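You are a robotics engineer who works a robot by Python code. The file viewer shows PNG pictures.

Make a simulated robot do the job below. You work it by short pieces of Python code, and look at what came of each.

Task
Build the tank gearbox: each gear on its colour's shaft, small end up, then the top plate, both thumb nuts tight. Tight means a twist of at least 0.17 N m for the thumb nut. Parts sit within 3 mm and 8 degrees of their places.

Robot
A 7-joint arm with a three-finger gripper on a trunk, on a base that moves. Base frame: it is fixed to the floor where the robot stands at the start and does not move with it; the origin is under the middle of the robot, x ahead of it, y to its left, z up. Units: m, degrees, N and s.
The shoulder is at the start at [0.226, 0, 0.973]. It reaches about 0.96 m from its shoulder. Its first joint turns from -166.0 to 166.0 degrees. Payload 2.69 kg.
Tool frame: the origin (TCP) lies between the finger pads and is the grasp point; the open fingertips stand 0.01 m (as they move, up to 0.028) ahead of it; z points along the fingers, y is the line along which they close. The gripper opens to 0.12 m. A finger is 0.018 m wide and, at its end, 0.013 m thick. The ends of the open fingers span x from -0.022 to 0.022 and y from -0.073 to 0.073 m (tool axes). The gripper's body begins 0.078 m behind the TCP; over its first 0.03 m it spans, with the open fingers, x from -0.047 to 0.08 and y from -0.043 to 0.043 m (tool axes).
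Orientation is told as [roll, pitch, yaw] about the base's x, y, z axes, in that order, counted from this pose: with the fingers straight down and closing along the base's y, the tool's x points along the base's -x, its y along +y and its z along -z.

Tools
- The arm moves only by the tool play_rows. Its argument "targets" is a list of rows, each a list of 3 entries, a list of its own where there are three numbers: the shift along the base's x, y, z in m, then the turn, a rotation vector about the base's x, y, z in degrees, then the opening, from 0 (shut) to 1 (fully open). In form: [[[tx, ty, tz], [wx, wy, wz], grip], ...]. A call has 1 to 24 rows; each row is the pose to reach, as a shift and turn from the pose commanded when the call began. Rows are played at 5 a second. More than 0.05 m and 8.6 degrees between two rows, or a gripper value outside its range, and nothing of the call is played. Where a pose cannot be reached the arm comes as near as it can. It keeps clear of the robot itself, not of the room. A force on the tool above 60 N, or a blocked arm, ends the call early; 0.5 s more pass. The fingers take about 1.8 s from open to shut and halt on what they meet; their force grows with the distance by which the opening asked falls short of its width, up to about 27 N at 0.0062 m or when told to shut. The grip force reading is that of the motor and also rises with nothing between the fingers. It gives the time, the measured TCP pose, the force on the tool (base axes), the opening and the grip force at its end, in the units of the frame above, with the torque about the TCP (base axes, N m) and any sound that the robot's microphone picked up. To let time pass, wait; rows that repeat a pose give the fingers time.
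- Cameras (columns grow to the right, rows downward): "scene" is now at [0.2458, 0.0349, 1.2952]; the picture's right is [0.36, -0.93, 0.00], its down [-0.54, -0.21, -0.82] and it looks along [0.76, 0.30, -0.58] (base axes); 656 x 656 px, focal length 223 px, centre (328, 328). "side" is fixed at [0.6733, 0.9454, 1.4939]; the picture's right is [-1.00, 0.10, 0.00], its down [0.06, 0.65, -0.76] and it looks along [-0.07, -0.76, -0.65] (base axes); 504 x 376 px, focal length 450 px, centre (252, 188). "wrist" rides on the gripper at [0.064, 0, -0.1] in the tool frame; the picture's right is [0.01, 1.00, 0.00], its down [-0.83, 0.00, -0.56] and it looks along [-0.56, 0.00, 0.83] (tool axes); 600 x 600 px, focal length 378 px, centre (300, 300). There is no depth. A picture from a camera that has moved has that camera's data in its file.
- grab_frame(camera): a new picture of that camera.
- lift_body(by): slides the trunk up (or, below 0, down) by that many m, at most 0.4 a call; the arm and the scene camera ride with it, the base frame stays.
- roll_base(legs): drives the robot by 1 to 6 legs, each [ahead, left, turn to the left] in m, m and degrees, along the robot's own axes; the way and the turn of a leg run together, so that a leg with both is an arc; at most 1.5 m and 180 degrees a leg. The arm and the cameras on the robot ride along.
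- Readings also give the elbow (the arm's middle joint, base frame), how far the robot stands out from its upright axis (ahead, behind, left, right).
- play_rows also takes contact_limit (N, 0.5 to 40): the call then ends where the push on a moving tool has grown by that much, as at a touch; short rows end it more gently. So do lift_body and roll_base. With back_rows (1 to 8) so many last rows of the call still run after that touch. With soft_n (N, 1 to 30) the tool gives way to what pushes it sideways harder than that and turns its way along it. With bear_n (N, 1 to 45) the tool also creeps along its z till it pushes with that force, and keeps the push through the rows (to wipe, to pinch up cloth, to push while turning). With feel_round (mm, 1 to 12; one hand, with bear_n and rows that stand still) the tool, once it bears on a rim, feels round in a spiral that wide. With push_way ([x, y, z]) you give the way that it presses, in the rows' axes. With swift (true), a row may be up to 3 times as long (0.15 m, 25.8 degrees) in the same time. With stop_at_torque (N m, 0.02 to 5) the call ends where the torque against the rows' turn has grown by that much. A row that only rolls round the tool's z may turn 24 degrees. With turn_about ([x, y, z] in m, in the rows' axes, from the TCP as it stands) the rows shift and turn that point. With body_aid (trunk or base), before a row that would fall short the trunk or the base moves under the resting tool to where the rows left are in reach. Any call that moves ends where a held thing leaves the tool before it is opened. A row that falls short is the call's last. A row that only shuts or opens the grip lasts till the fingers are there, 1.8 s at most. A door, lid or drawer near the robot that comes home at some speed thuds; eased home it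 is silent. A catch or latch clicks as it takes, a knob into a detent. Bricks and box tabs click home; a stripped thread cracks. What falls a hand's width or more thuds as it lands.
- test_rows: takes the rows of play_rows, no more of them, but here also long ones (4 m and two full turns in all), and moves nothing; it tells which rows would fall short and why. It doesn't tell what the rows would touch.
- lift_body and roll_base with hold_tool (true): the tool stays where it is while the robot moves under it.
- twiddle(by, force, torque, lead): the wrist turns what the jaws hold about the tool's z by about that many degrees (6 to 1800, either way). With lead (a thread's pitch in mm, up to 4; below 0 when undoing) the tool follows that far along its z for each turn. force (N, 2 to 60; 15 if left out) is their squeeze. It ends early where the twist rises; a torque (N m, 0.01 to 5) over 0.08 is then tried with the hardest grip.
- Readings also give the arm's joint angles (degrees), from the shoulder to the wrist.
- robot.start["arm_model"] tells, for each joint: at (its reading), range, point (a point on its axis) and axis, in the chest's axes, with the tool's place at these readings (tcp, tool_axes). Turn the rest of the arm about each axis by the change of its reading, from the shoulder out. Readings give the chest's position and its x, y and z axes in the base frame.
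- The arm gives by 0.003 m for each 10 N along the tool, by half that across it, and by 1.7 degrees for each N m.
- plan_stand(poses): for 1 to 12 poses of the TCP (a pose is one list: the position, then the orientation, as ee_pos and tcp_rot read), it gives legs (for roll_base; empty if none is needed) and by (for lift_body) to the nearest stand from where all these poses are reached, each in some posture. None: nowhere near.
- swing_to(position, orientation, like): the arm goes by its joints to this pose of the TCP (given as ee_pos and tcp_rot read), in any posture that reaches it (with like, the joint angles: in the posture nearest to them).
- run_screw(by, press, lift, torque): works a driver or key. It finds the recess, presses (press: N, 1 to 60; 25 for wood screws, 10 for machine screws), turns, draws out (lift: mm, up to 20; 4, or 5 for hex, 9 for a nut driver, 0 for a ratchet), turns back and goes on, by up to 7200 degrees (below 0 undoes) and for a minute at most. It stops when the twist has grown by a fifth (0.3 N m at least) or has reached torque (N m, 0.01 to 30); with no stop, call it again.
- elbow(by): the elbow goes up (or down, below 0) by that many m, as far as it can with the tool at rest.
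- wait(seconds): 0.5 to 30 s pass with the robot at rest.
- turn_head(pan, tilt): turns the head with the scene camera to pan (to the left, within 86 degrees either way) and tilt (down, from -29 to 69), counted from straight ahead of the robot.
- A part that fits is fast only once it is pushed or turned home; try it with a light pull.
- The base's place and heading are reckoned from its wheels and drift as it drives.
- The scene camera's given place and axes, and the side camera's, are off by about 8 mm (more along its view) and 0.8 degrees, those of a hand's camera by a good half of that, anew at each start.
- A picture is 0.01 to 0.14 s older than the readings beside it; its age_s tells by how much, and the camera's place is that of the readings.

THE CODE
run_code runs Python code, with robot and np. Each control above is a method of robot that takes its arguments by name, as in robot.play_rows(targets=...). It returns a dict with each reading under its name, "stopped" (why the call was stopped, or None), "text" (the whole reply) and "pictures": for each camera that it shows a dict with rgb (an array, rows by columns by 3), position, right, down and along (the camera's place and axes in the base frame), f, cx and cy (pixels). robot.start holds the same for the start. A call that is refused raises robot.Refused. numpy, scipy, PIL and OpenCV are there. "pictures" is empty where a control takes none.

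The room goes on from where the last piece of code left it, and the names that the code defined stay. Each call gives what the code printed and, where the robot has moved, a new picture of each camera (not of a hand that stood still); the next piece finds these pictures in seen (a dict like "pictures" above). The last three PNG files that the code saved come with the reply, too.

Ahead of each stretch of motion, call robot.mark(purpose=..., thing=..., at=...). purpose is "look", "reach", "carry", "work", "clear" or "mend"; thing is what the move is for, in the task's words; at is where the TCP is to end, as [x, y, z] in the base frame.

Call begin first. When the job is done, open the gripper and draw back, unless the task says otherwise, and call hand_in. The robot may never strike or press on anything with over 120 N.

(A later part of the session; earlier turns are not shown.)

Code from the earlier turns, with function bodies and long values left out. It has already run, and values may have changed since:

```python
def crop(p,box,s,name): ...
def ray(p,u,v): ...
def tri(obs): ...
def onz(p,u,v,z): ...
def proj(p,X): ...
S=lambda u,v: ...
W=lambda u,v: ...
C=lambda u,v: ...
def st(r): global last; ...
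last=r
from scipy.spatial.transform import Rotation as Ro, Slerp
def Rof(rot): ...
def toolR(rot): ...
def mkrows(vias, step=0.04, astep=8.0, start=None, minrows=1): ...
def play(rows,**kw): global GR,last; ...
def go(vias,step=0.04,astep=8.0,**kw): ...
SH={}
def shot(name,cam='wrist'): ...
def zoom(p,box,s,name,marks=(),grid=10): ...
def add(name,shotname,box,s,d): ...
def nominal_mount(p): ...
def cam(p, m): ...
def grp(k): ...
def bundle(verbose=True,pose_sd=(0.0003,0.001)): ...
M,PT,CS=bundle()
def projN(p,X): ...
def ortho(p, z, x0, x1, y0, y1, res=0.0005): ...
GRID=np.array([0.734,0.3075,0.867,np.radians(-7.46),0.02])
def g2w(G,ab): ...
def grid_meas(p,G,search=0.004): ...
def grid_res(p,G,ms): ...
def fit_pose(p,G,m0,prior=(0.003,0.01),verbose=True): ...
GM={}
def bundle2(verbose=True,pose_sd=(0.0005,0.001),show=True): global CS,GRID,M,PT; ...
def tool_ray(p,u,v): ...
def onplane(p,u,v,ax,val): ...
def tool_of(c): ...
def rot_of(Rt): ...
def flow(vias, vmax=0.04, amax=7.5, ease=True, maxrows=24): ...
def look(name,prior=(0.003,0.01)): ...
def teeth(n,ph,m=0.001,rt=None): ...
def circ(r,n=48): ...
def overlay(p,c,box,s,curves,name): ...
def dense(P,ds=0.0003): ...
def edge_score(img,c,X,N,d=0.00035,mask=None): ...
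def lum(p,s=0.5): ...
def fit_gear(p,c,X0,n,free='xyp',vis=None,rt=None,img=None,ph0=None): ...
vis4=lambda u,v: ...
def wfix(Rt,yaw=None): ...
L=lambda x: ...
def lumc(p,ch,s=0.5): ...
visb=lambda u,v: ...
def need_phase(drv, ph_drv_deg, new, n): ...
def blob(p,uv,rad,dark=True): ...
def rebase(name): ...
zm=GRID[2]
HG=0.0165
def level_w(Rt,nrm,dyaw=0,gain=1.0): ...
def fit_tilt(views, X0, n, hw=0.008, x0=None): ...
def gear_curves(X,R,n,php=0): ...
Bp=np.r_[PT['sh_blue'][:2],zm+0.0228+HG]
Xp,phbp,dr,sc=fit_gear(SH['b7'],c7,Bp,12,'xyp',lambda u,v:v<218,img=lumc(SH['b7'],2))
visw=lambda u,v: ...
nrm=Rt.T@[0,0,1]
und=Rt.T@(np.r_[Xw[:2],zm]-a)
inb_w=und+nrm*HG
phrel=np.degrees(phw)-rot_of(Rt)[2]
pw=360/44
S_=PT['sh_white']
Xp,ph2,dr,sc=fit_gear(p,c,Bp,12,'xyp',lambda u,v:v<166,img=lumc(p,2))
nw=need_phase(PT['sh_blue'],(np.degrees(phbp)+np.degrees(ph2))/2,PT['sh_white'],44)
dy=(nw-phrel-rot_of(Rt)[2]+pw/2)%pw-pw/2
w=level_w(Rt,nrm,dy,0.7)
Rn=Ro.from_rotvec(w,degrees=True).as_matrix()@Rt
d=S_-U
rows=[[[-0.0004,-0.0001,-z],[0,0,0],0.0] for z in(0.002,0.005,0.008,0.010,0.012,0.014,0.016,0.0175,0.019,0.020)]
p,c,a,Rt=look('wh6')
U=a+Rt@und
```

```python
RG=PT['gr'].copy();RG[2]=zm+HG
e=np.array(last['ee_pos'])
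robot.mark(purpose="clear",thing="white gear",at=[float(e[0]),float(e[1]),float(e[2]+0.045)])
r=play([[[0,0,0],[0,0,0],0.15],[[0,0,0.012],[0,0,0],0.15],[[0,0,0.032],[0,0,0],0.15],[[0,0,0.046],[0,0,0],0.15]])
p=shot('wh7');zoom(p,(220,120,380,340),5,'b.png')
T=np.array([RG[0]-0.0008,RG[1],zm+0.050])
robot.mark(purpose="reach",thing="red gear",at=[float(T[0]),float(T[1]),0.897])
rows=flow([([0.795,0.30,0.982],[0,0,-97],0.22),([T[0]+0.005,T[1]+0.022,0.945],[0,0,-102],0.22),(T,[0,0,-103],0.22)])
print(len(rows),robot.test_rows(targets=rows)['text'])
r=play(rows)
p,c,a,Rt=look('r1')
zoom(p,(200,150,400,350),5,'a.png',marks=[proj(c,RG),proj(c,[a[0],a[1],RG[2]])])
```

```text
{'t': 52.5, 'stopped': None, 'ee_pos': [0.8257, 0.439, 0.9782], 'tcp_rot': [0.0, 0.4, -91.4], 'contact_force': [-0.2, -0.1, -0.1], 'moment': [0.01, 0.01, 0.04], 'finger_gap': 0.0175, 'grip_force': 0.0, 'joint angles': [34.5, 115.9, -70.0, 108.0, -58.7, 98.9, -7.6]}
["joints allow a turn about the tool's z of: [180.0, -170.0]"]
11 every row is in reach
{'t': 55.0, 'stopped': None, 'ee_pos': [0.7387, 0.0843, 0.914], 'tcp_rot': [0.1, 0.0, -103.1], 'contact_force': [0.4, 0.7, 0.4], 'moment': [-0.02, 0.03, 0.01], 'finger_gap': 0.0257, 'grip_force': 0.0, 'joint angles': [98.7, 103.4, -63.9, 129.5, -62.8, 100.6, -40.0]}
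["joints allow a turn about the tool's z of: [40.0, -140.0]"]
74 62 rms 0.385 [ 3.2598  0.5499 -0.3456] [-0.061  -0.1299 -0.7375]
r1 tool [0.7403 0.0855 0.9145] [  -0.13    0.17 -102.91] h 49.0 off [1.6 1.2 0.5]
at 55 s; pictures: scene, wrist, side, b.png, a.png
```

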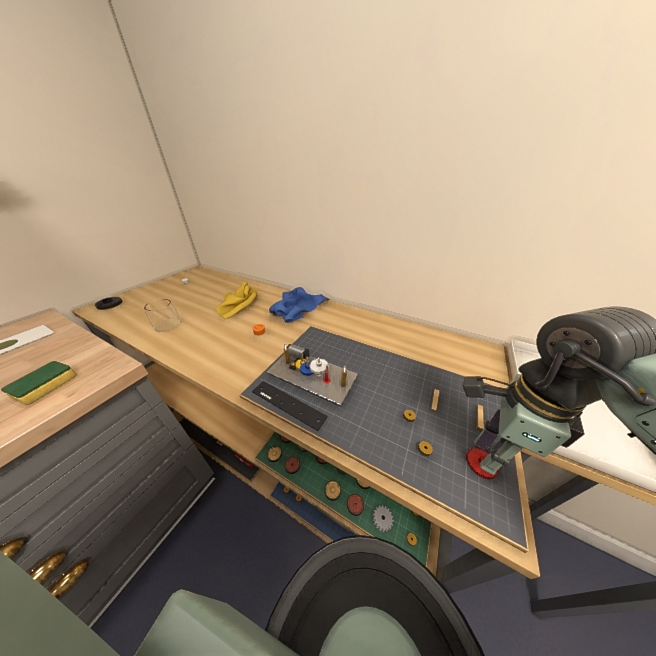

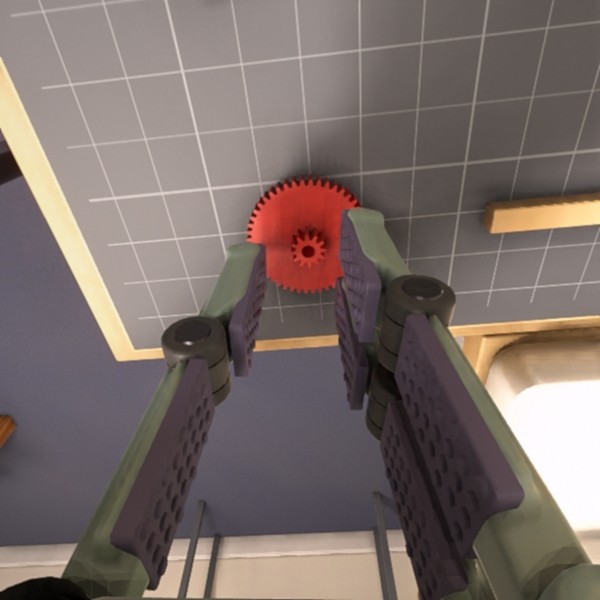

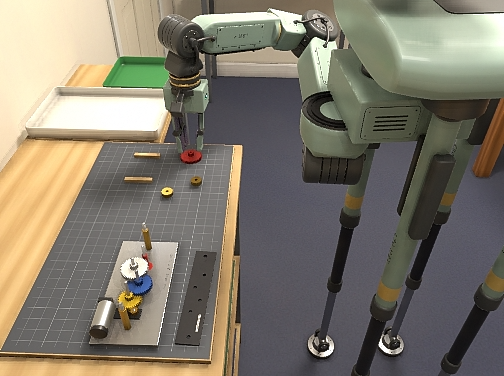

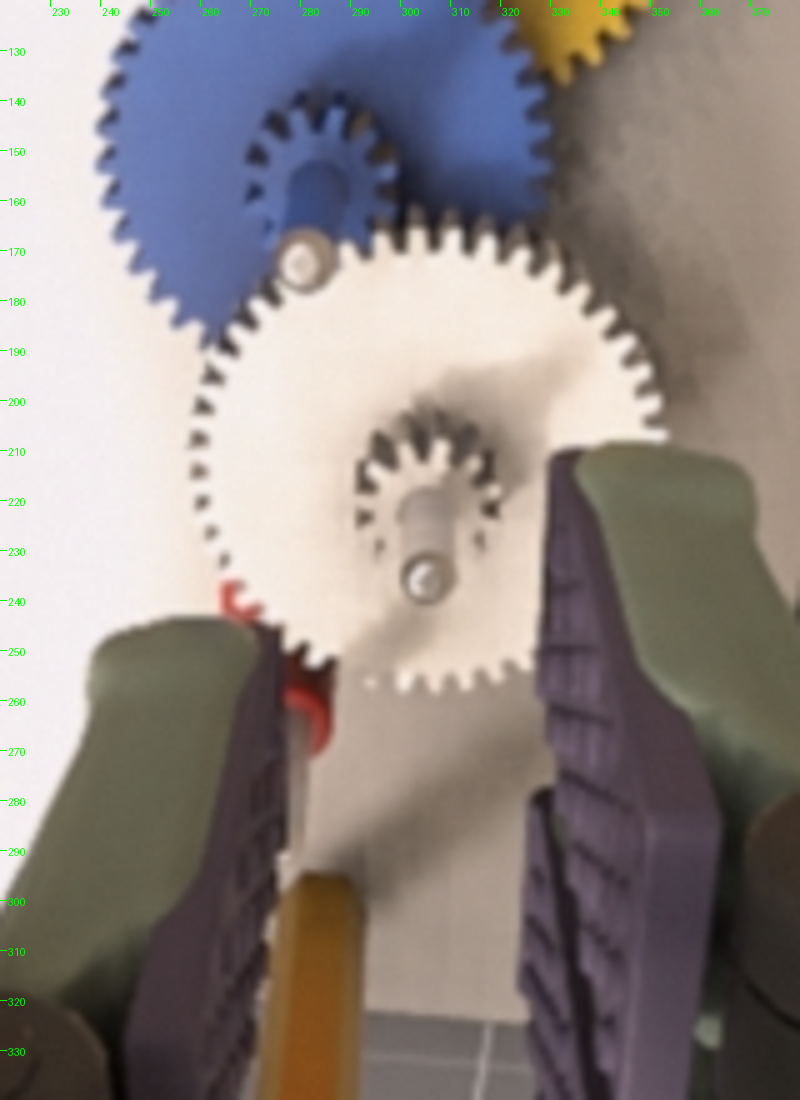

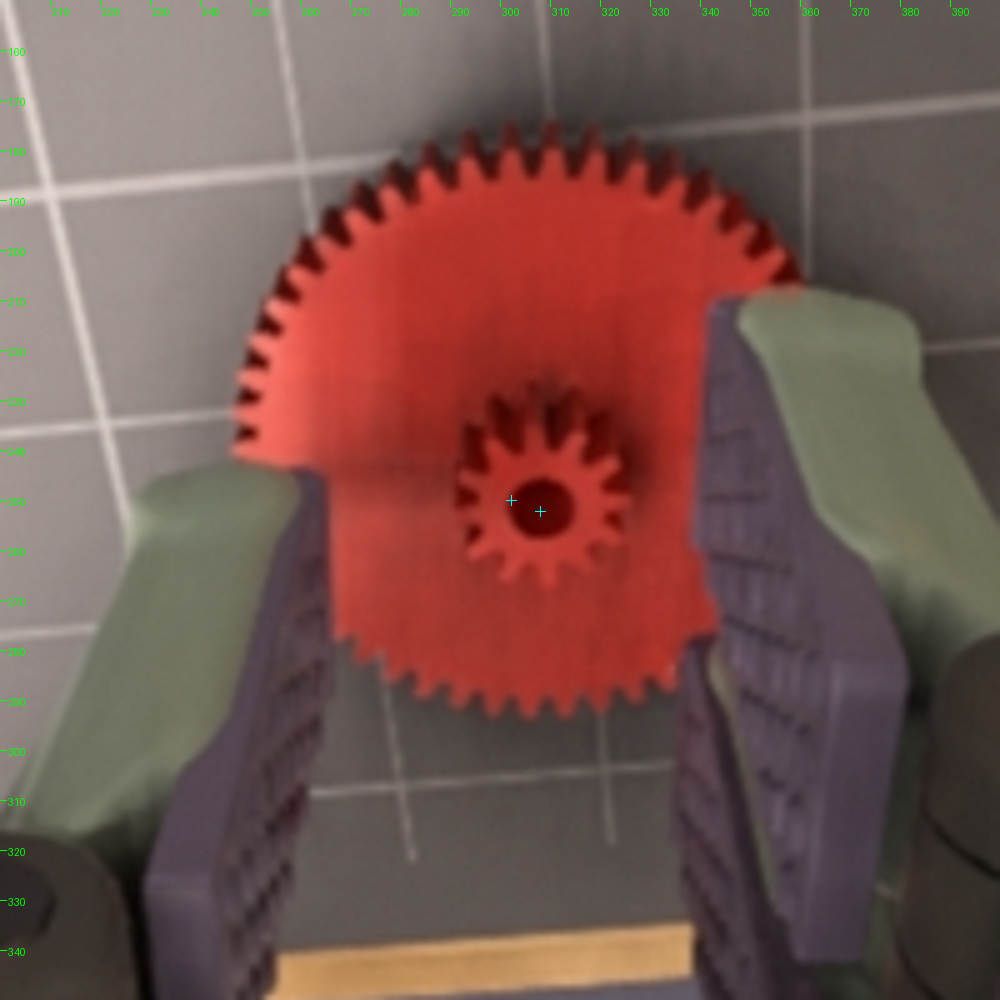

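```python
Rb=onz(c,200+541/5,150+508/5,zm+HG);print(Rb)
w,Rn=wfix(Rt);w=w*0.6
d=Rb-(a+Rn@np.array([-0.0012,0.0006,0.0150]));print(d,w)
r=play([[L([d[0],d[1],d[2]*0.55]),L(w),0.2],[L([d[0],d[1],d[2]*0.9]),L(w),0.17],[L(d),L(w),0.15],[L(d),L(w),0.0]])
p,c,a,Rt=look('r2')
visr=lambda u,v:((u<312)&(v<243))|((u>291)&(u<310)&(v>295))|((u<250)&(v<272))
X0=a+Rt@np.array([-0.0012,0.0009,0.024]);X0[2]=zm+0.008
Xw,phw,dr,sc=fit_gear(p,c,X0,48,'xypr',visr,img=lumc(p,0));print(Rb,Xw,np.degrees(phw),dr,sc)
overlay(p,c,(230,180,375,325),7,[(teeth(48,phw)+Xw,(255,255,0)),(teeth(48,phw)+Xw-[0,0,0.008],(0,255,255)),(circ(0.0027)+np.r_[Xw[:2],zm+HG],(0,255,0))],'a.png')
m,GM['wh7']=fit_pose(SH['wh7'],GRID,M);c7=cam(SH['wh7'],m)
Wp=np.r_[PT['sh_white'][:2],zm+0.032+HG]
Xp,phwp,dr,sc=fit_gear(SH['wh7'],c7,Wp,12,'xyp',lambda u,v:v<224);print('wpin',(Xp-Wp)*1000,np.degrees(phwp),sc)
Xq,phww,dr,sc=fit_gear(SH['wh7'],c7,Wp-[0,0,0.0085],44,'zpr',lambda u,v:(v<208)|((v>245)&(u>280)&(u<326)));print('wwheel',(Xq[2]-zm)*1000,np.degrees(phww),sc)
overlay(SH['wh7'],c7,(250,155,360,270),8,[(teeth(12,phwp)+Xp,(255,0,0)),(teeth(44,phww)+Xq,(0,0,255))],'b.png')
```

```text
[0.7424 0.0844 0.8821]
[ 0.0018  0.0002 -0.0175] [-0.1138 -0.0509 -0.0001]
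{'t': 56.4, 'stopped': None, 'ee_pos': [0.7411, 0.0847, 0.8986], 'tcp_rot': [0.3, -0.6, -103.2], 'contact_force': [0.0, -0.1, -0.4], 'moment': [0.04, -0.02, 0.01], 'finger_gap': 0.0085, 'grip_force': 26.7, 'joint angles': [98.4, 102.6, -66.1, 130.9, -65.2, 99.3, -39.2]}
["joints allow a turn about the tool's z of: [50.0, -140.0]"]
75 59 rms 0.405 [ 3.0596 -0.7991  0.161 ] [-0.0034 -0.1092 -0.7384]
r2 tool [0.7428 0.0866 0.8975] [  -0.03   -0.46 -102.98] h 32.0 off [ 1.7  1.9 -1.1]
[0.7424 0.0844 0.8821] [0.7434 0.0848 0.8736] 6.2797355133779 0.34717910287798454 0.42994352931193736
194 191 rms 0.269 [ 2.4711 -0.4933 -0.1272] [-0.0433  0.0058 -0.5733]
wpin [ 0.0297 -0.0785  0.    ] 18.82572579797391 0.3381385003403836
wwheel 39.99671502332913 2.024250769678147 0.32455359561920305
at 56 s; pictures: scene, wrist, side, a.png, b.png
```

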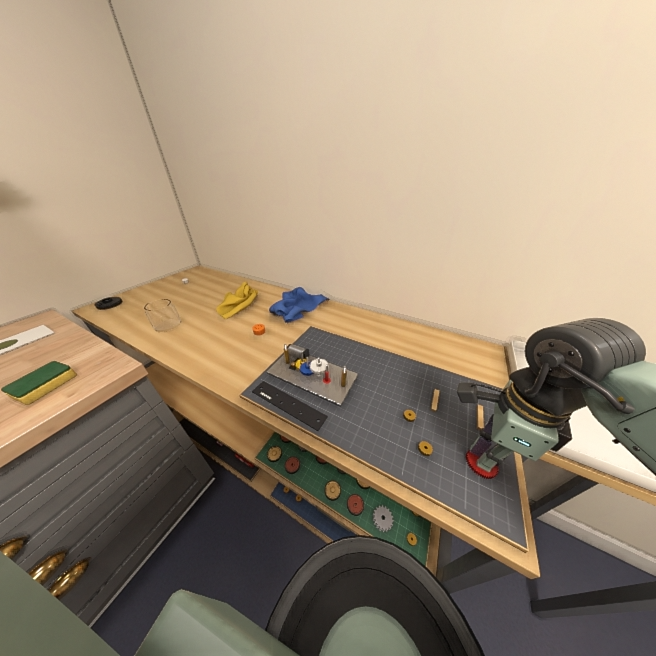

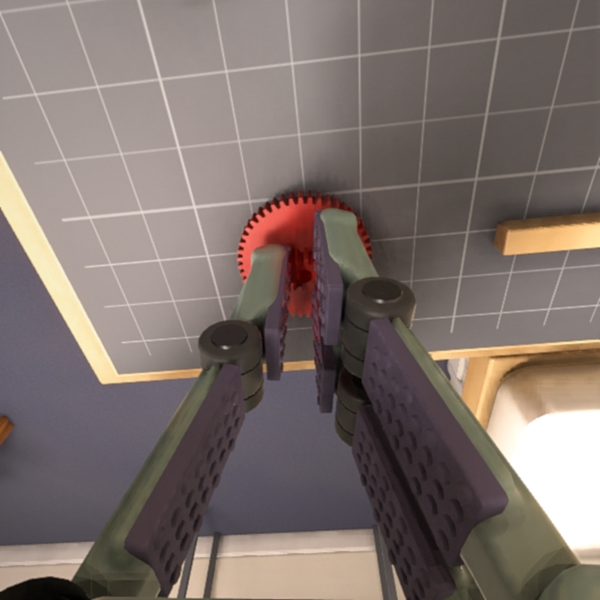

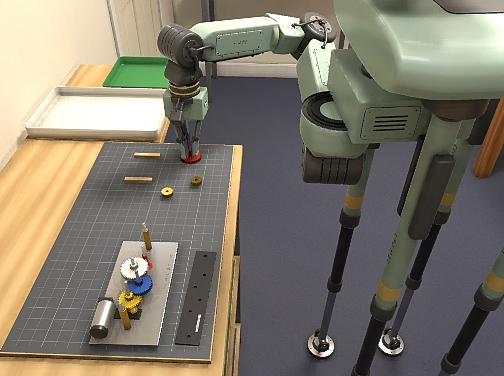

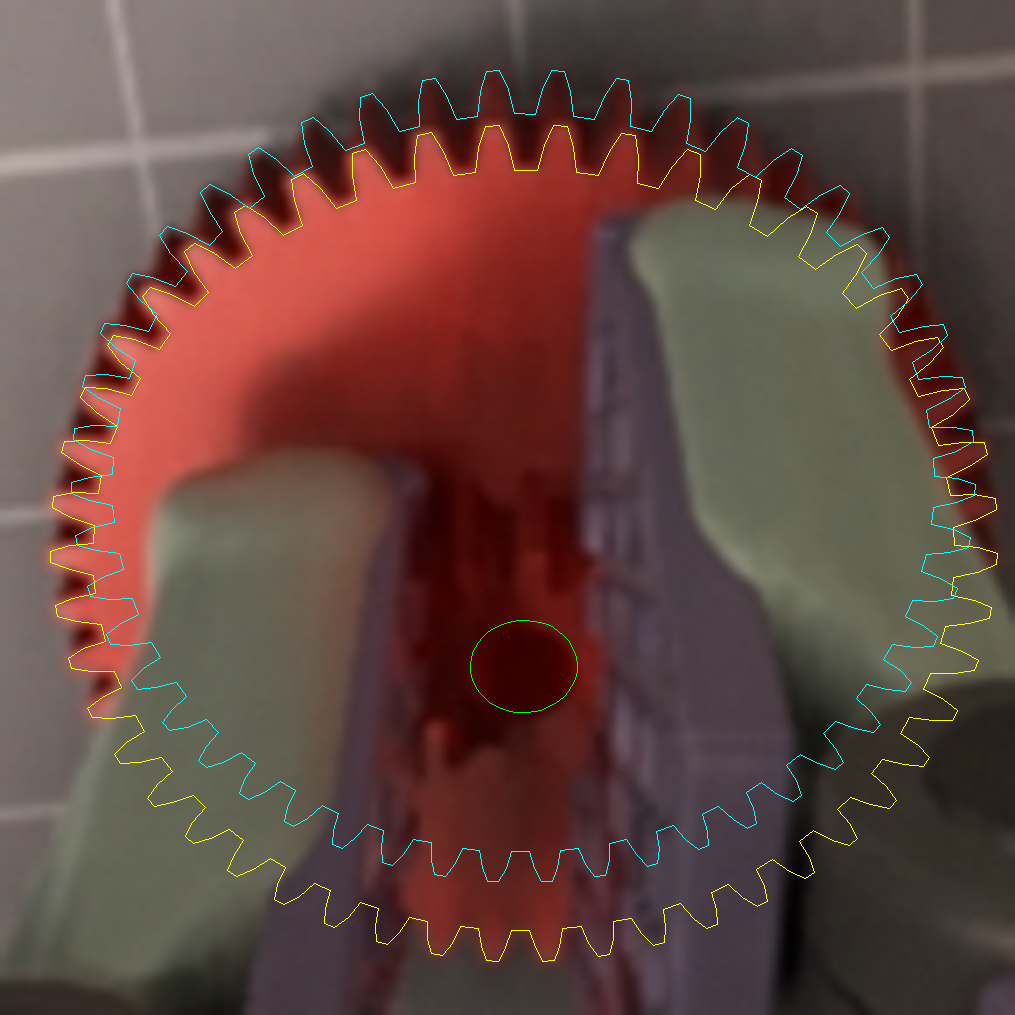

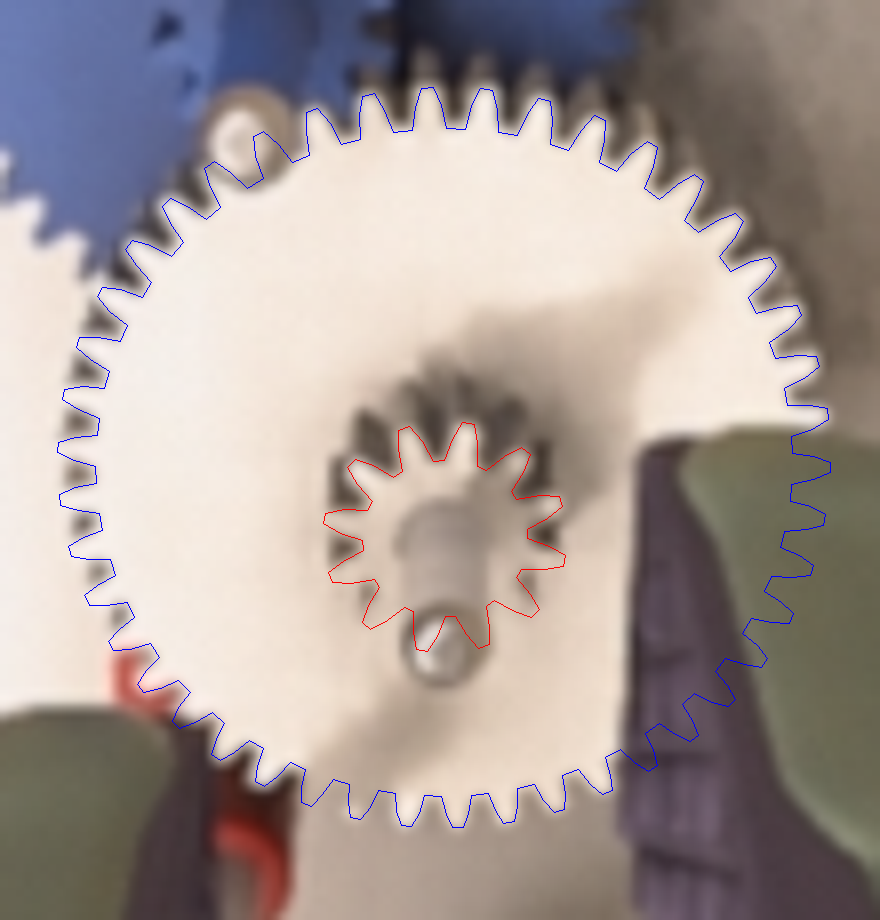

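```python
nrm=Rt.T@[0,0,1];und=Rt.T@(np.r_[Xw[:2],zm]-a);inb_r=und+nrm*HG;phrel=np.degrees(phw)-rot_of(Rt)[2];print(und,nrm,phrel)
nw=need_phase(PT['sh_white'],np.degrees(phwp),PT['sh_red'],48);pw=360/48
yaws=np.array([(nw-phrel)%pw+pw*k for k in range(-20,-10)]);print(nw,yaws)
yaw=float(yaws[np.argmin(abs(yaws+115))])-0.25;Rn=toolR([0,0,yaw])
Rn=Ro.from_rotvec(level_w(Rn,nrm,0,0.7),degrees=True).as_matrix()@Rn;rt=rot_of(Rn);S_=PT['sh_red']
T=np.array([S_[0],S_[1],S_[2]+0.0125])-Rn@und-np.array([0.0008,0.002,-0.0007])
robot.mark(purpose="carry",thing="red gear",at=[float(T[0]),float(T[1]),0.939])
e=np.array(last['ee_pos'])
rows=flow([(e+[0.001,0.003,0.035],[0,0,-104],0),([0.775,0.22,0.986],[0,0,-109],0),([T[0]-0.004,T[1]-0.03,0.988],[rt[0],rt[1],yaw+1],0),(T,rt,0)])
print(len(rows),robot.test_rows(targets=rows)['text'])
r=play(rows)
p,c,a,Rt=look('r3')
print('under',(a+Rt@und-S_)*1000)
overlay(p,c,(200,40,400,330),4,[((teeth(48,np.radians(phrel+rot_of(Rt)[2]))+a+Rt@(und+nrm*0.008)),(255,255,0))]+[(circ(0.0025)+PT[k],(0,255,255)) for k in('sh_yel','sh_blue','sh_white','sh_red')],'a.png')
```

```text
[-0.0014  0.001   0.032 ] [-0.0081 -0.0006 -1.    ] 109.26291059945528
1.1460001183378665 [-145.6169 -138.1169 -130.6169 -123.1169 -115.6169 -108.1169 -100.6169  -93.1169  -85.6169  -78.1169]
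12 every row is in reach
{'t': 59.3, 'stopped': None, 'ee_pos': [0.8152, 0.4152, 0.9734], 'tcp_rot': [-0.2, -0.2, -115.8], 'contact_force': [-0.4, 0.0, 0.4], 'moment': [0.04, 0.01, 0.02], 'finger_gap': 0.0085, 'grip_force': 26.9, 'joint angles': [38.7, 114.0, -67.5, 112.1, -58.8, 100.1, 17.0]}
["joints allow a turn about the tool's z of: [160.0, -190.0]"]
219 215 rms 0.287 [2.4223 0.5674 0.6188] [-0.2704 -0.2197 -0.5243]
r3 tool [0.8164 0.4159 0.9738] [  -0.13   -0.26 -115.44] h 108.2 off [1.2 0.7 0.4]
under [ 3.4582 -0.1099 12.3574]
at 59 s; pictures: scene, wrist, side, a.png
```

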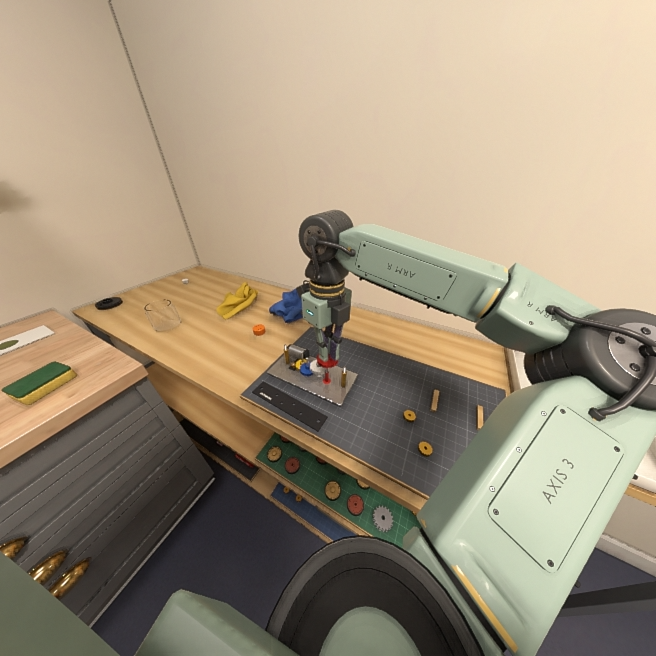

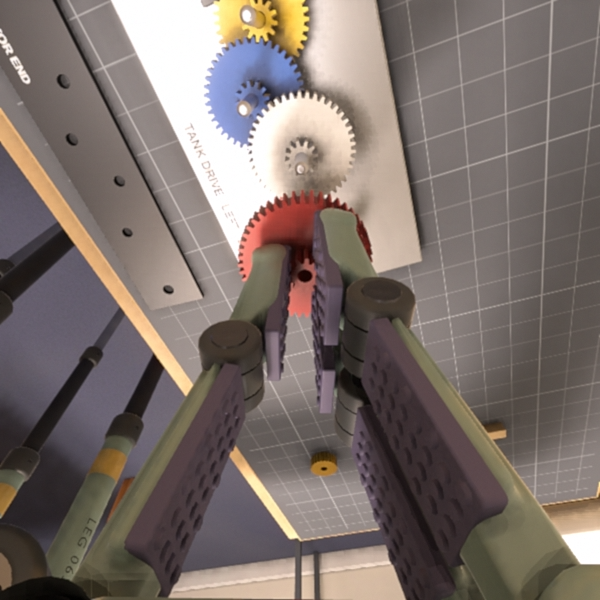

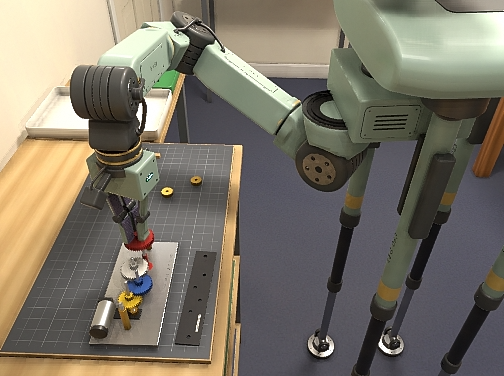

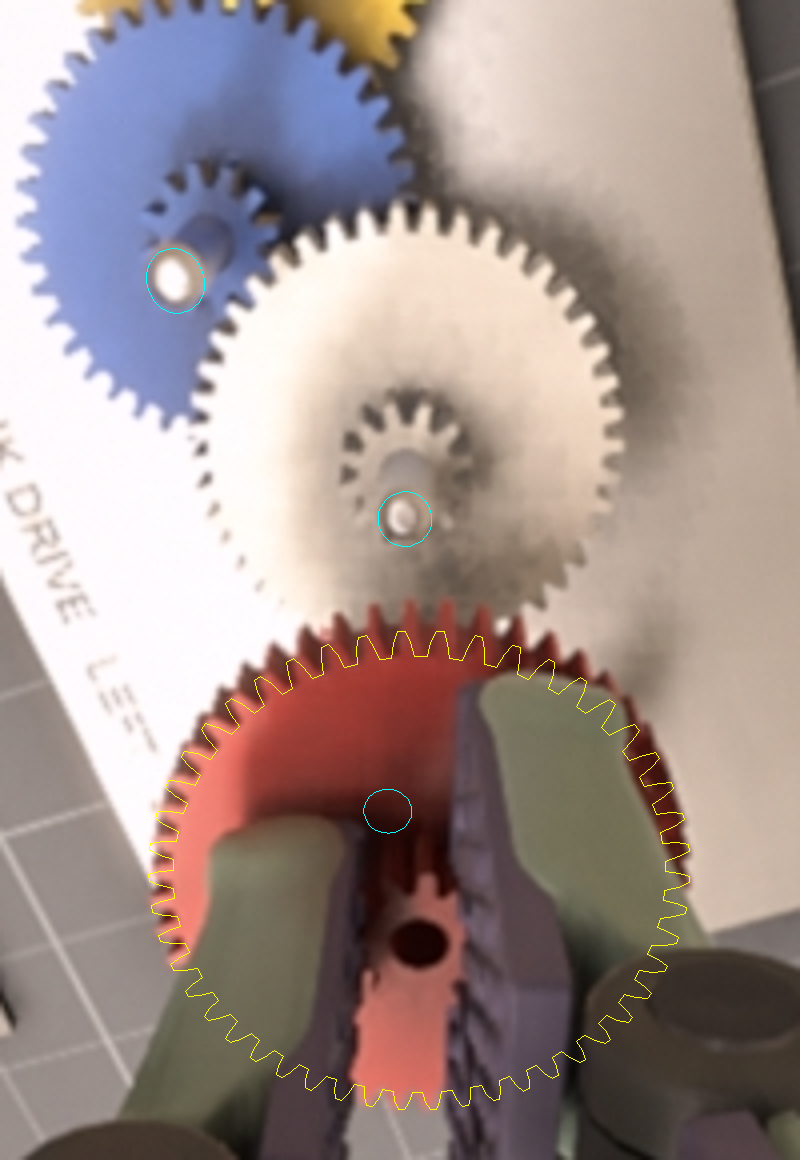

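```python
X0=a+Rt@(und+nrm*0.008)
Xr,phr,dr,sc=fit_gear(p,c,X0,48,'xypr',lambda u,v:((u<312)&(v<243))|((u<250)&(v<272))|((u>355)&(v<262)&(v>225)),img=lumc(p,0));print((Xr-X0)*1000,np.degrees(phr),(phrel+rot_of(Rt)[2])%7.5,dr,sc)
Xp,ph2,dr,sc=fit_gear(p,c,Wp,12,'xyp',lambda u,v:v<160);print('wpin',(Xp-Wp)*1000,np.degrees(ph2),sc)
Xq,ph3,dr,sc=fit_gear(p,c,Wp-[0,0,0.0085],44,'zpr',lambda u,v:(v<160));print('wwheel',(Xq[2]-zm)*1000,np.degrees(ph3),sc)
overlay(p,c,(230,130,380,325),6,[(teeth(48,phr)+Xr,(255,255,0)),(teeth(48,phr)+Xr-[0,0,0.008],(0,255,255)),(teeth(12,ph2)+Xp,(0,0,255)),(circ(0.0027)+Xr+[0,0,0.0085],(0,255,0))],'a.png')
zoom(p,(230,130,380,325),6,'b.png')
```

```text
[-0.3424 -0.0806  0.    ] 6.565241799514515 1.3230207111701304 0.04446054191586009 0.18702997862422904
wpin [0.1037 0.1658 0.    ] 18.53823213358084 0.313304452687876
wwheel 38.94855501652894 2.056592861993659 0.4080832679379467
at 59 s; pictures: a.png, b.png
```

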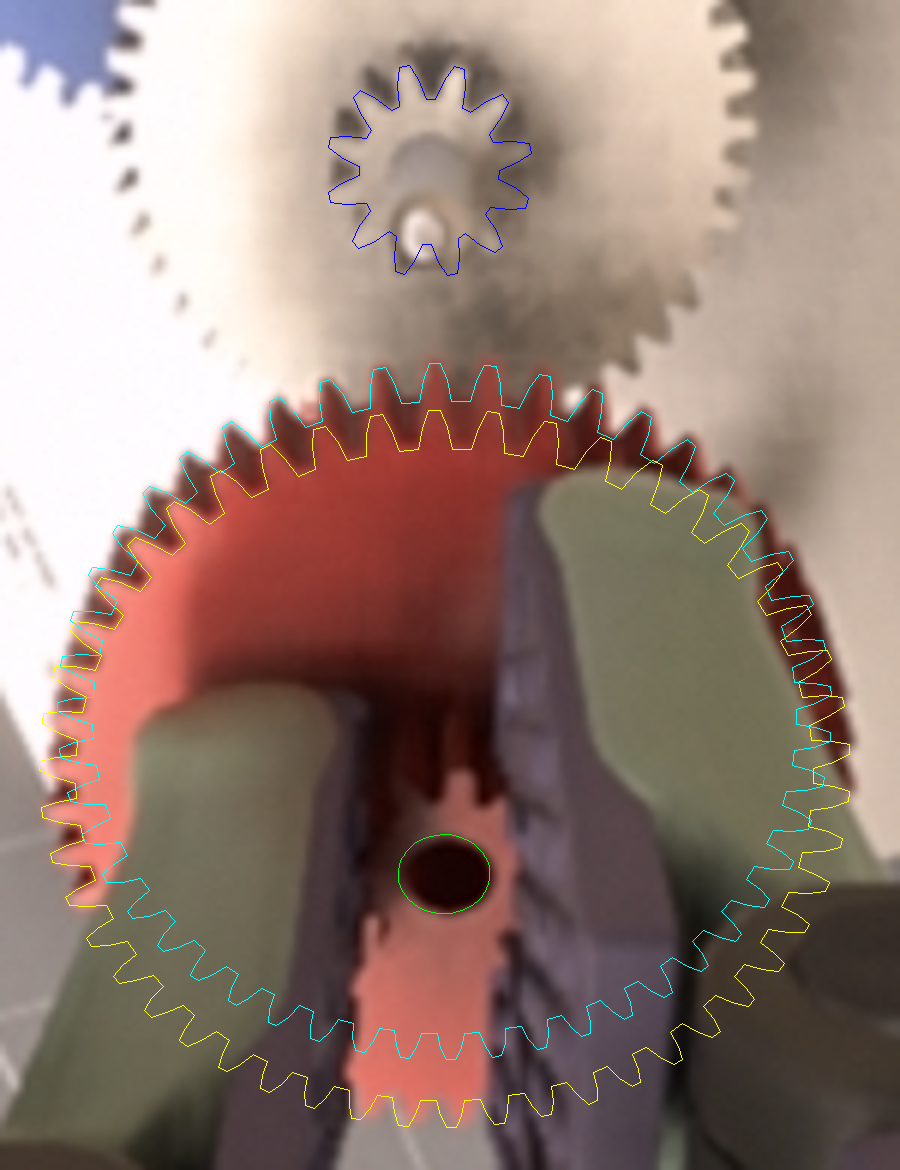

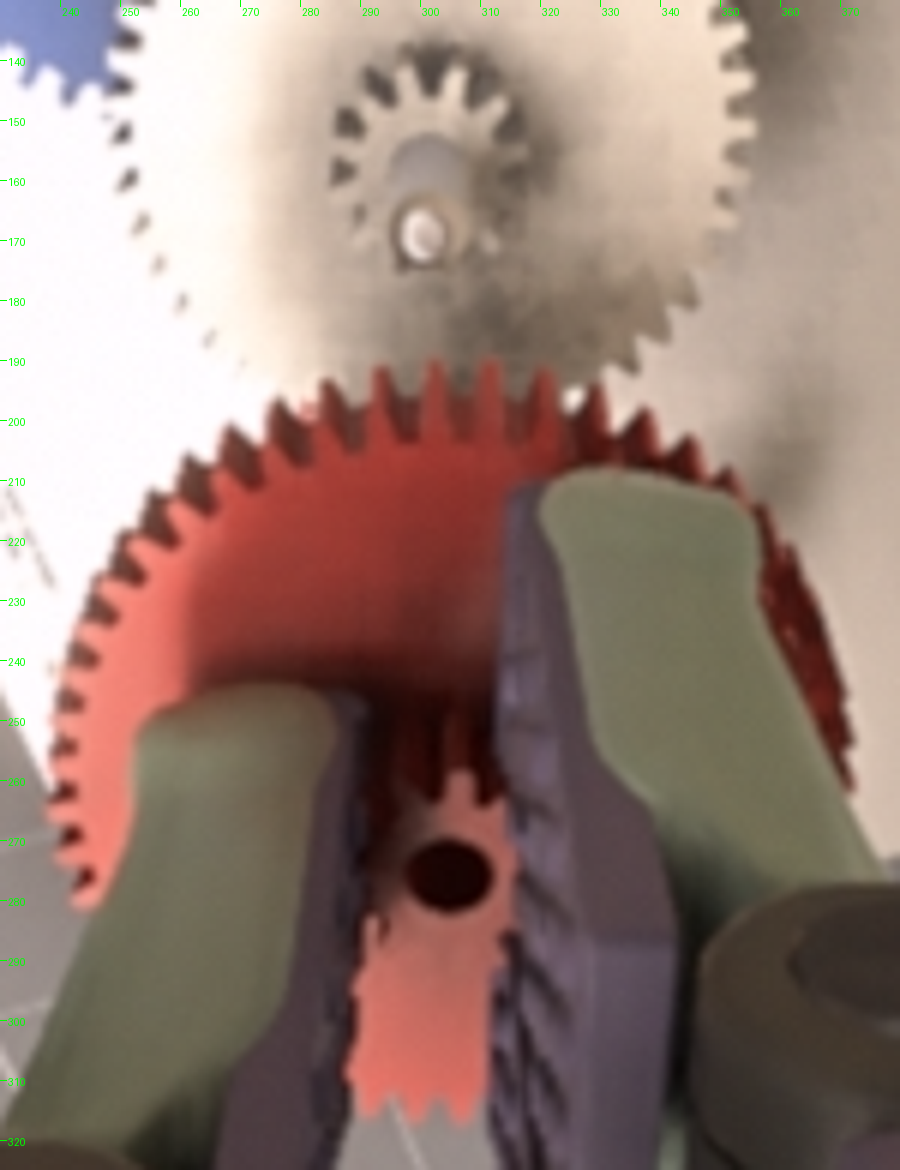

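```python
w=level_w(Rt,nrm,1.5,0.7);Rn=Ro.from_rotvec(w,degrees=True).as_matrix()@Rt
d=S_-(a+Rn@und);print(d,w)
rows=[[L([d[0],d[1],-z]),L(w),0.0] for z in(0.004,0.008,0.0105,0.012,0.0135,0.015,0.018,0.021)]
r=play(rows,contact_limit=4)
p,c,a,Rt=look('r4')
U=a+Rt@und;print('under',(U-S_)*1000,'over mat',(U[2]-zm)*1000)
zoom(p,(230,130,380,325),6,'a.png',marks=[proj(c,PT['sh_red']),proj(c,PT['sh_white']),proj(c,a+Rt@inb_r)])
```

```text
[-0.0035  0.0002 -0.0124] [-0.1567 -0.0006  1.5   ]
{'t': 61.2, 'stopped': "stopped in row 7: the force on the tool changed by as much as was asked; the commanded pose now lies on the row's line, as far along as the tool got", 'ee_pos': [0.8103, 0.4143, 0.9615], 'tcp_rot': [0.0, -0.2, -114.6], 'contact_force': [0.9, 0.3, 0.3], 'moment': [0.01, -0.04, -0.02], 'finger_gap': 0.0085, 'grip_force': 27.2, 'joint angles': [38.9, 113.0, -68.3, 114.1, -59.8, 98.9, 17.0]}
["joints allow a turn about the tool's z of: [160.0, -190.0]", "stopped in row 7: the force on the tool changed by as much as was asked; the commanded pose now lies on the row's line, as far along as the tool got"]
209 201 rms 0.279 [ 2.9728 -0.9216  0.0129] [-0.1266 -0.0396 -0.5832]
r4 tool [0.8121 0.4162 0.9606] [  -0.09   -0.17 -114.41] h 95.0 off [ 1.8  1.9 -0.9]
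under [-0.733   0.3061 -0.8412] over mat 63.027298613998475
at 61 s; pictures: scene, wrist, side, a.png
```

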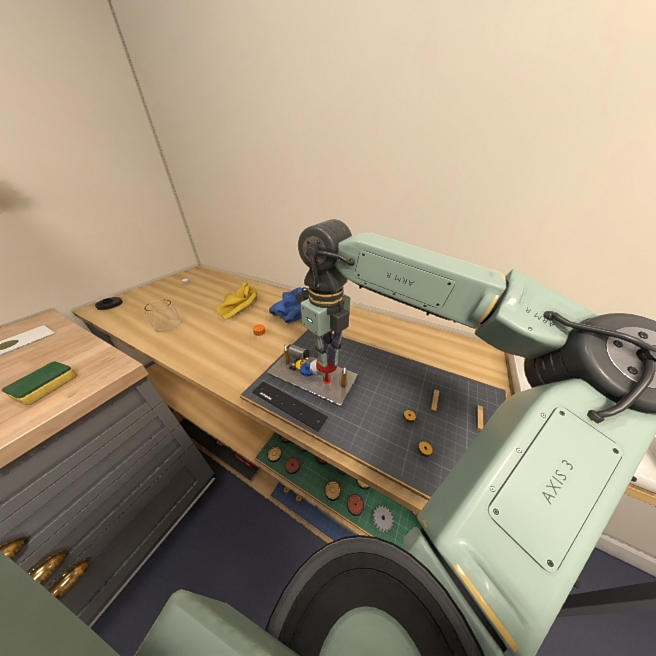

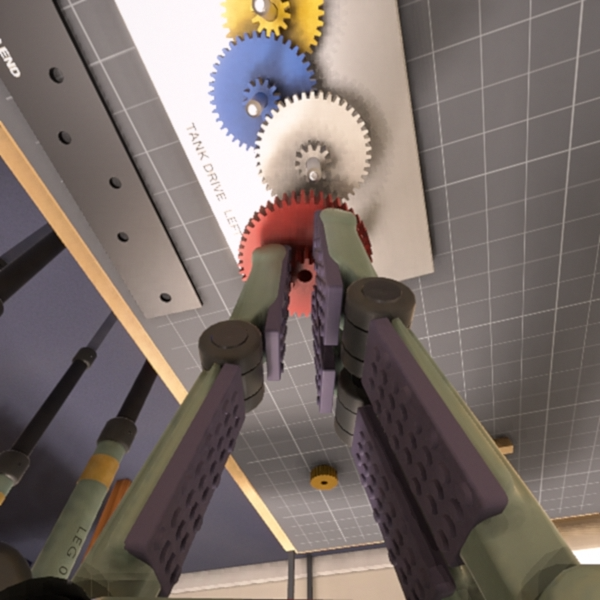

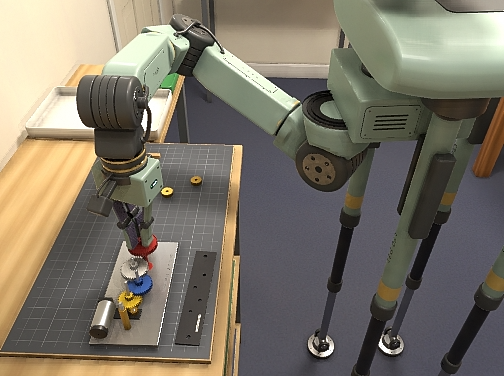

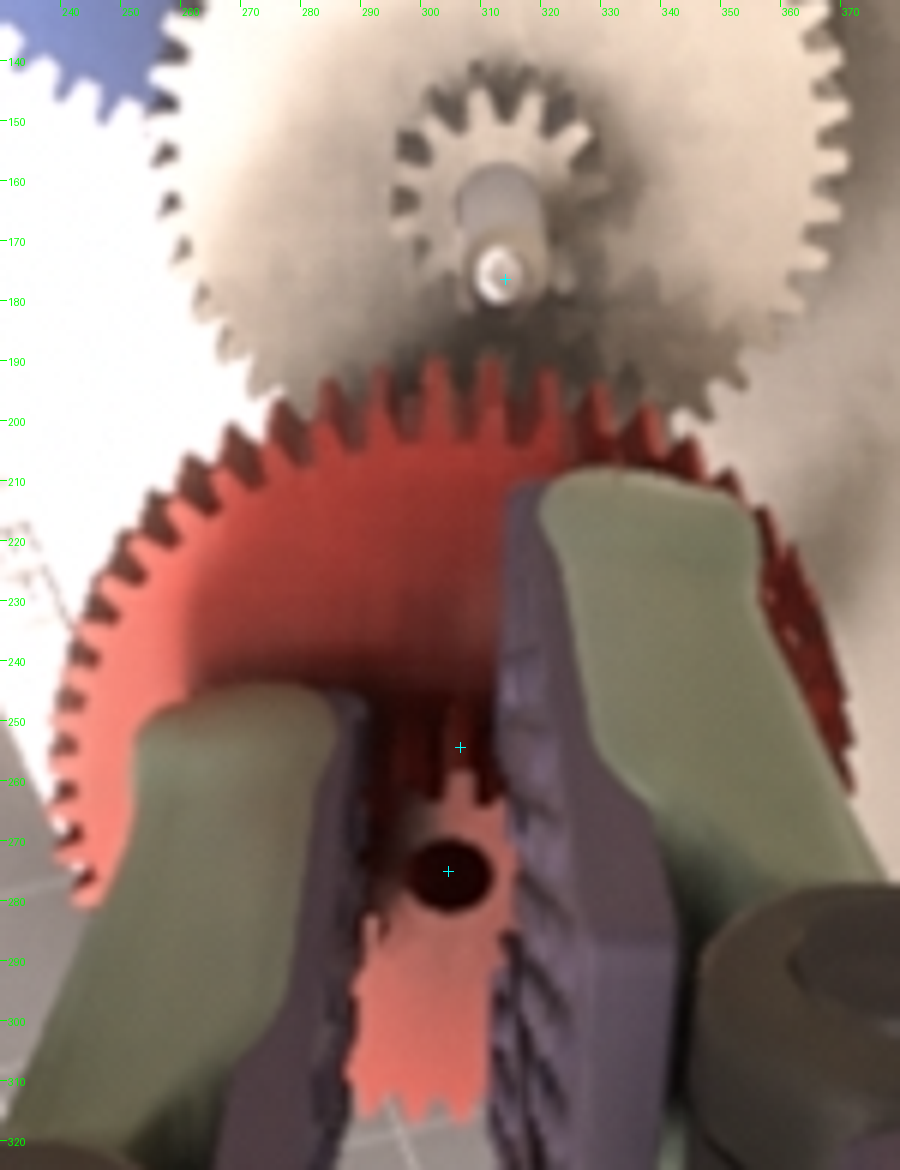

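```python
rows=[[[0.00055,-0.00015,-z],[0,0,0.4],0.0] for z in(0.0,0.001,0.003,0.006,0.009,0.012,0.014,0.016,0.018,0.020,0.022,0.0235,0.025)]
r=play(rows,contact_limit=7)
p,c,a,Rt=look('r5')
U=a+Rt@und;print('under',(U-S_)*1000,'over mat',(U[2]-zm)*1000)
zoom(p,(230,130,380,325),6,'a.png',marks=[proj(c,PT['sh_red']),proj(c,PT['sh_white']),proj(c,a+Rt@inb_r)])
```

```text
{'t': 64.1, 'stopped': None, 'ee_pos': [0.8105, 0.4148, 0.9396], 'tcp_rot': [0.0, 0.0, -114.2], 'contact_force': [4.0, -0.7, 4.7], 'moment': [-0.01, -0.07, 0.04], 'finger_gap': 0.0085, 'grip_force': 26.8, 'joint angles': [39.1, 111.6, -70.3, 116.3, -61.9, 96.9, 17.2]}
["joints allow a turn about the tool's z of: [160.0, -190.0]"]
198 188 rms 0.284 [ 2.5214 -0.739  -0.9113] [-0.1797 -0.1139 -0.6106]
r5 tool [0.8125 0.4162 0.9384] [   0.03   -0.05 -113.93] h 72.8 off [ 2.   1.4 -1.2]
under [ -0.2662   0.3389 -23.0475] over mat 40.82103356709632
at 64 s; pictures: scene, wrist, side, a.png
```

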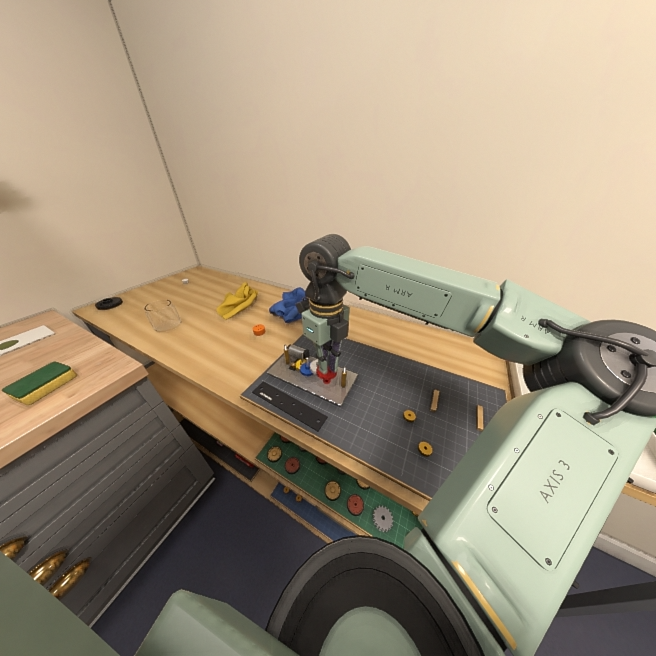

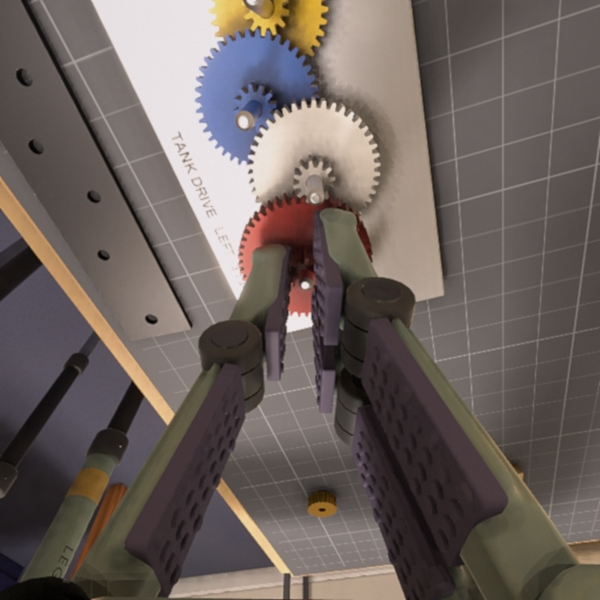

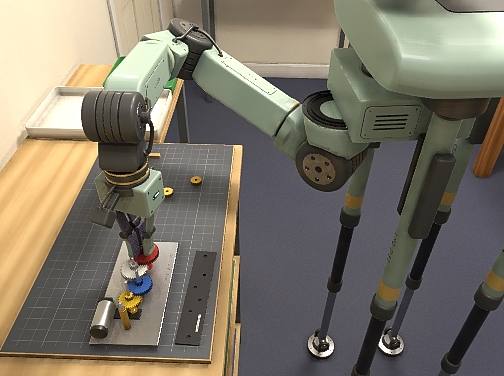

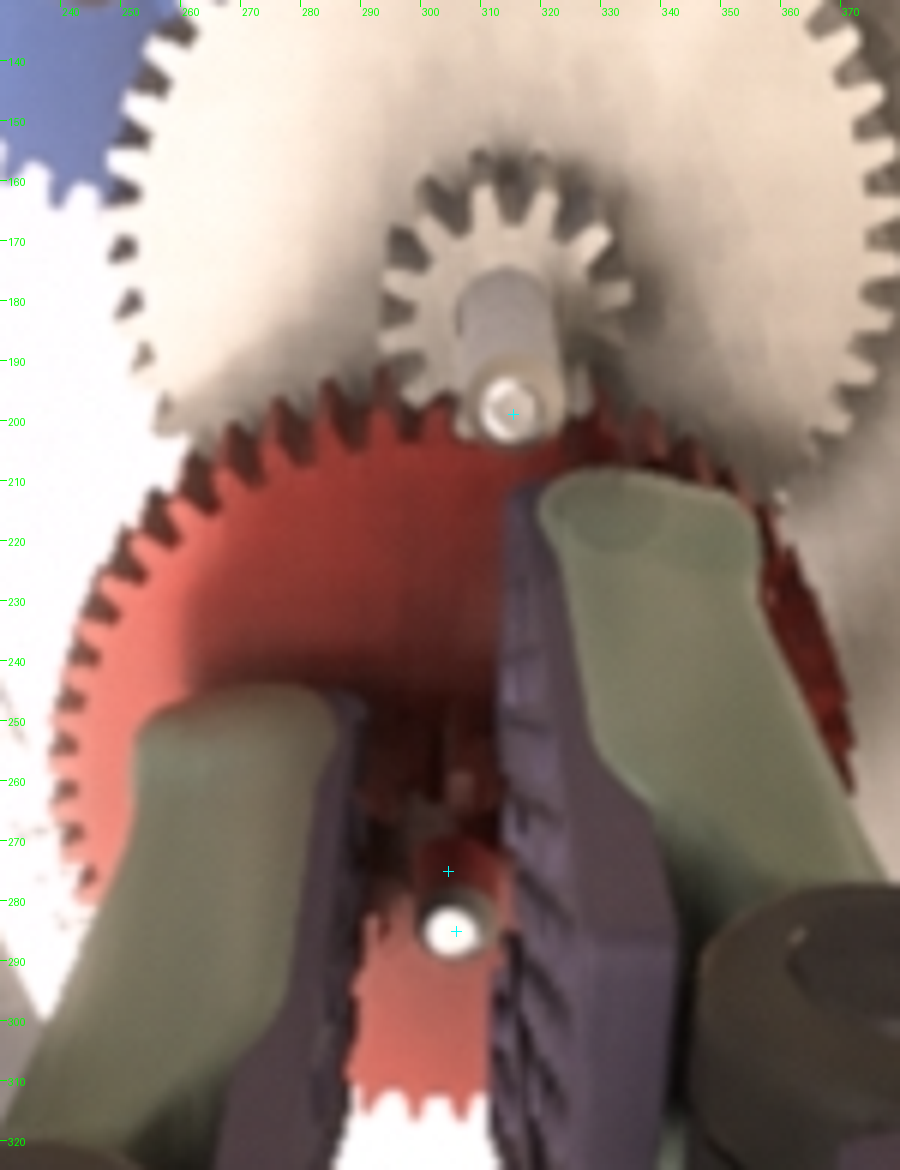

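```python
ax=PT['h6']-PT['h1'];ax/=np.linalg.norm(ax);ang=np.degrees(np.arctan2(ax[1],ax[0]));print(ang)
c5=cam(SH['y5'],fit_pose(SH['y5'],GRID,M)[0]);zp=PT['h1'][2]
cor=[onz(c5,20+x/4,30+y/4,zp) for x,y in((27,66),(381,88),(604,1340),(392,1336))]
nx=np.array([ax[1],-ax[0],0])
print([(round((q-PT['h1'])@ax*1000,1),round((q-PT['h1'])@nx*1000,1)) for q in cor])
mid=np.mean([(q-PT['h1'])@nx for q in cor])
Gp=PT['h1']+ax*0.0955+nx*mid;print(Gp)
e=np.array(last['ee_pos'])
robot.mark(purpose="clear",thing="red gear",at=[float(e[0]),float(e[1]),float(e[2]+0.04)])
r=play([[[0.0004,0,0.001],[0,0,0],0.15],[[0.0004,0,0.012],[0,0,0],0.15],[[0.0004,0,0.03],[0,0,0],0.15],[[0.0004,0,0.042],[0,0,0],0.15]])
p=shot('r6');zoom(p,(200,60,400,340),4,'b.png')
yaw=ang-180-0.25
T=np.array([Gp[0]-0.001,Gp[1]+0.0,zm+0.045])
robot.mark(purpose="reach",thing="top plate",at=[float(T[0]),float(T[1]),0.889])
rows=flow([([0.755,0.465,0.972],[0,0,-105],0.35),([T[0]+0.002,T[1]-0.002,0.94],[0,0,yaw-1],0.43),(T,[0,0,yaw],0.43)],vmax=0.03)
print(len(rows),robot.test_rows(targets=rows)['text'])
r=play(rows)
p,c,a,Rt=look('t1')
zoom(p,(150,0,450,500),2.5,'a.png',marks=[proj(c,PT['h%d'%i]) for i in range(1,7)]+[proj(c,q) for q in cor],grid=20)
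```

```text
80.43082604155633
170 161 rms 0.289 [3.4012 0.2048 0.157 ] [-0.1873 -0.0329 -0.5766]
[(np.float64(176.3), np.float64(-19.0)), (np.float64(176.4), np.float64(19.2)), (np.float64(-11.2), np.float64(18.7)), (np.float64(-12.4), np.float64(-19.0))]
[0.7265 0.487  0.8693]
{'t': 65.3, 'stopped': None, 'ee_pos': [0.8095, 0.4171, 0.9791], 'tcp_rot': [-0.2, -0.3, -114.1], 'contact_force': [0.5, -0.2, 0.6], 'moment': [0.0, 0.02, 0.01], 'finger_gap': 0.0177, 'grip_force': 0.0, 'joint angles': [38.4, 114.3, -66.8, 112.1, -58.1, 100.5, 16.1]}
["joints allow a turn about the tool's z of: [160.0, -190.0]"]
6 every row is in reach
{'t': 66.9, 'stopped': None, 'ee_pos': [0.7262, 0.4847, 0.9094], 'tcp_rot': [0.0, -0.3, -99.8], 'contact_force': [-0.1, -0.2, -1.2], 'moment': [0.01, 0.0, -0.01], 'finger_gap': 0.0511, 'grip_force': 0.2, 'joint angles': [27.1, 111.8, -71.3, 124.2, -61.5, 92.5, 21.4]}
["joints allow a turn about the tool's z of: [150.0, -200.0]"]
100 97 rms 0.307 [2.8348 0.2356 1.5857] [-0.3817 -0.1639 -0.5796]
t1 tool [0.7273 0.4862 0.9081] [ -0.09  -0.52 -99.65] h 42.5 off [ 1.1  1.5 -1.3]
at 67 s; pictures: scene, wrist, side, b.png, a.png
```

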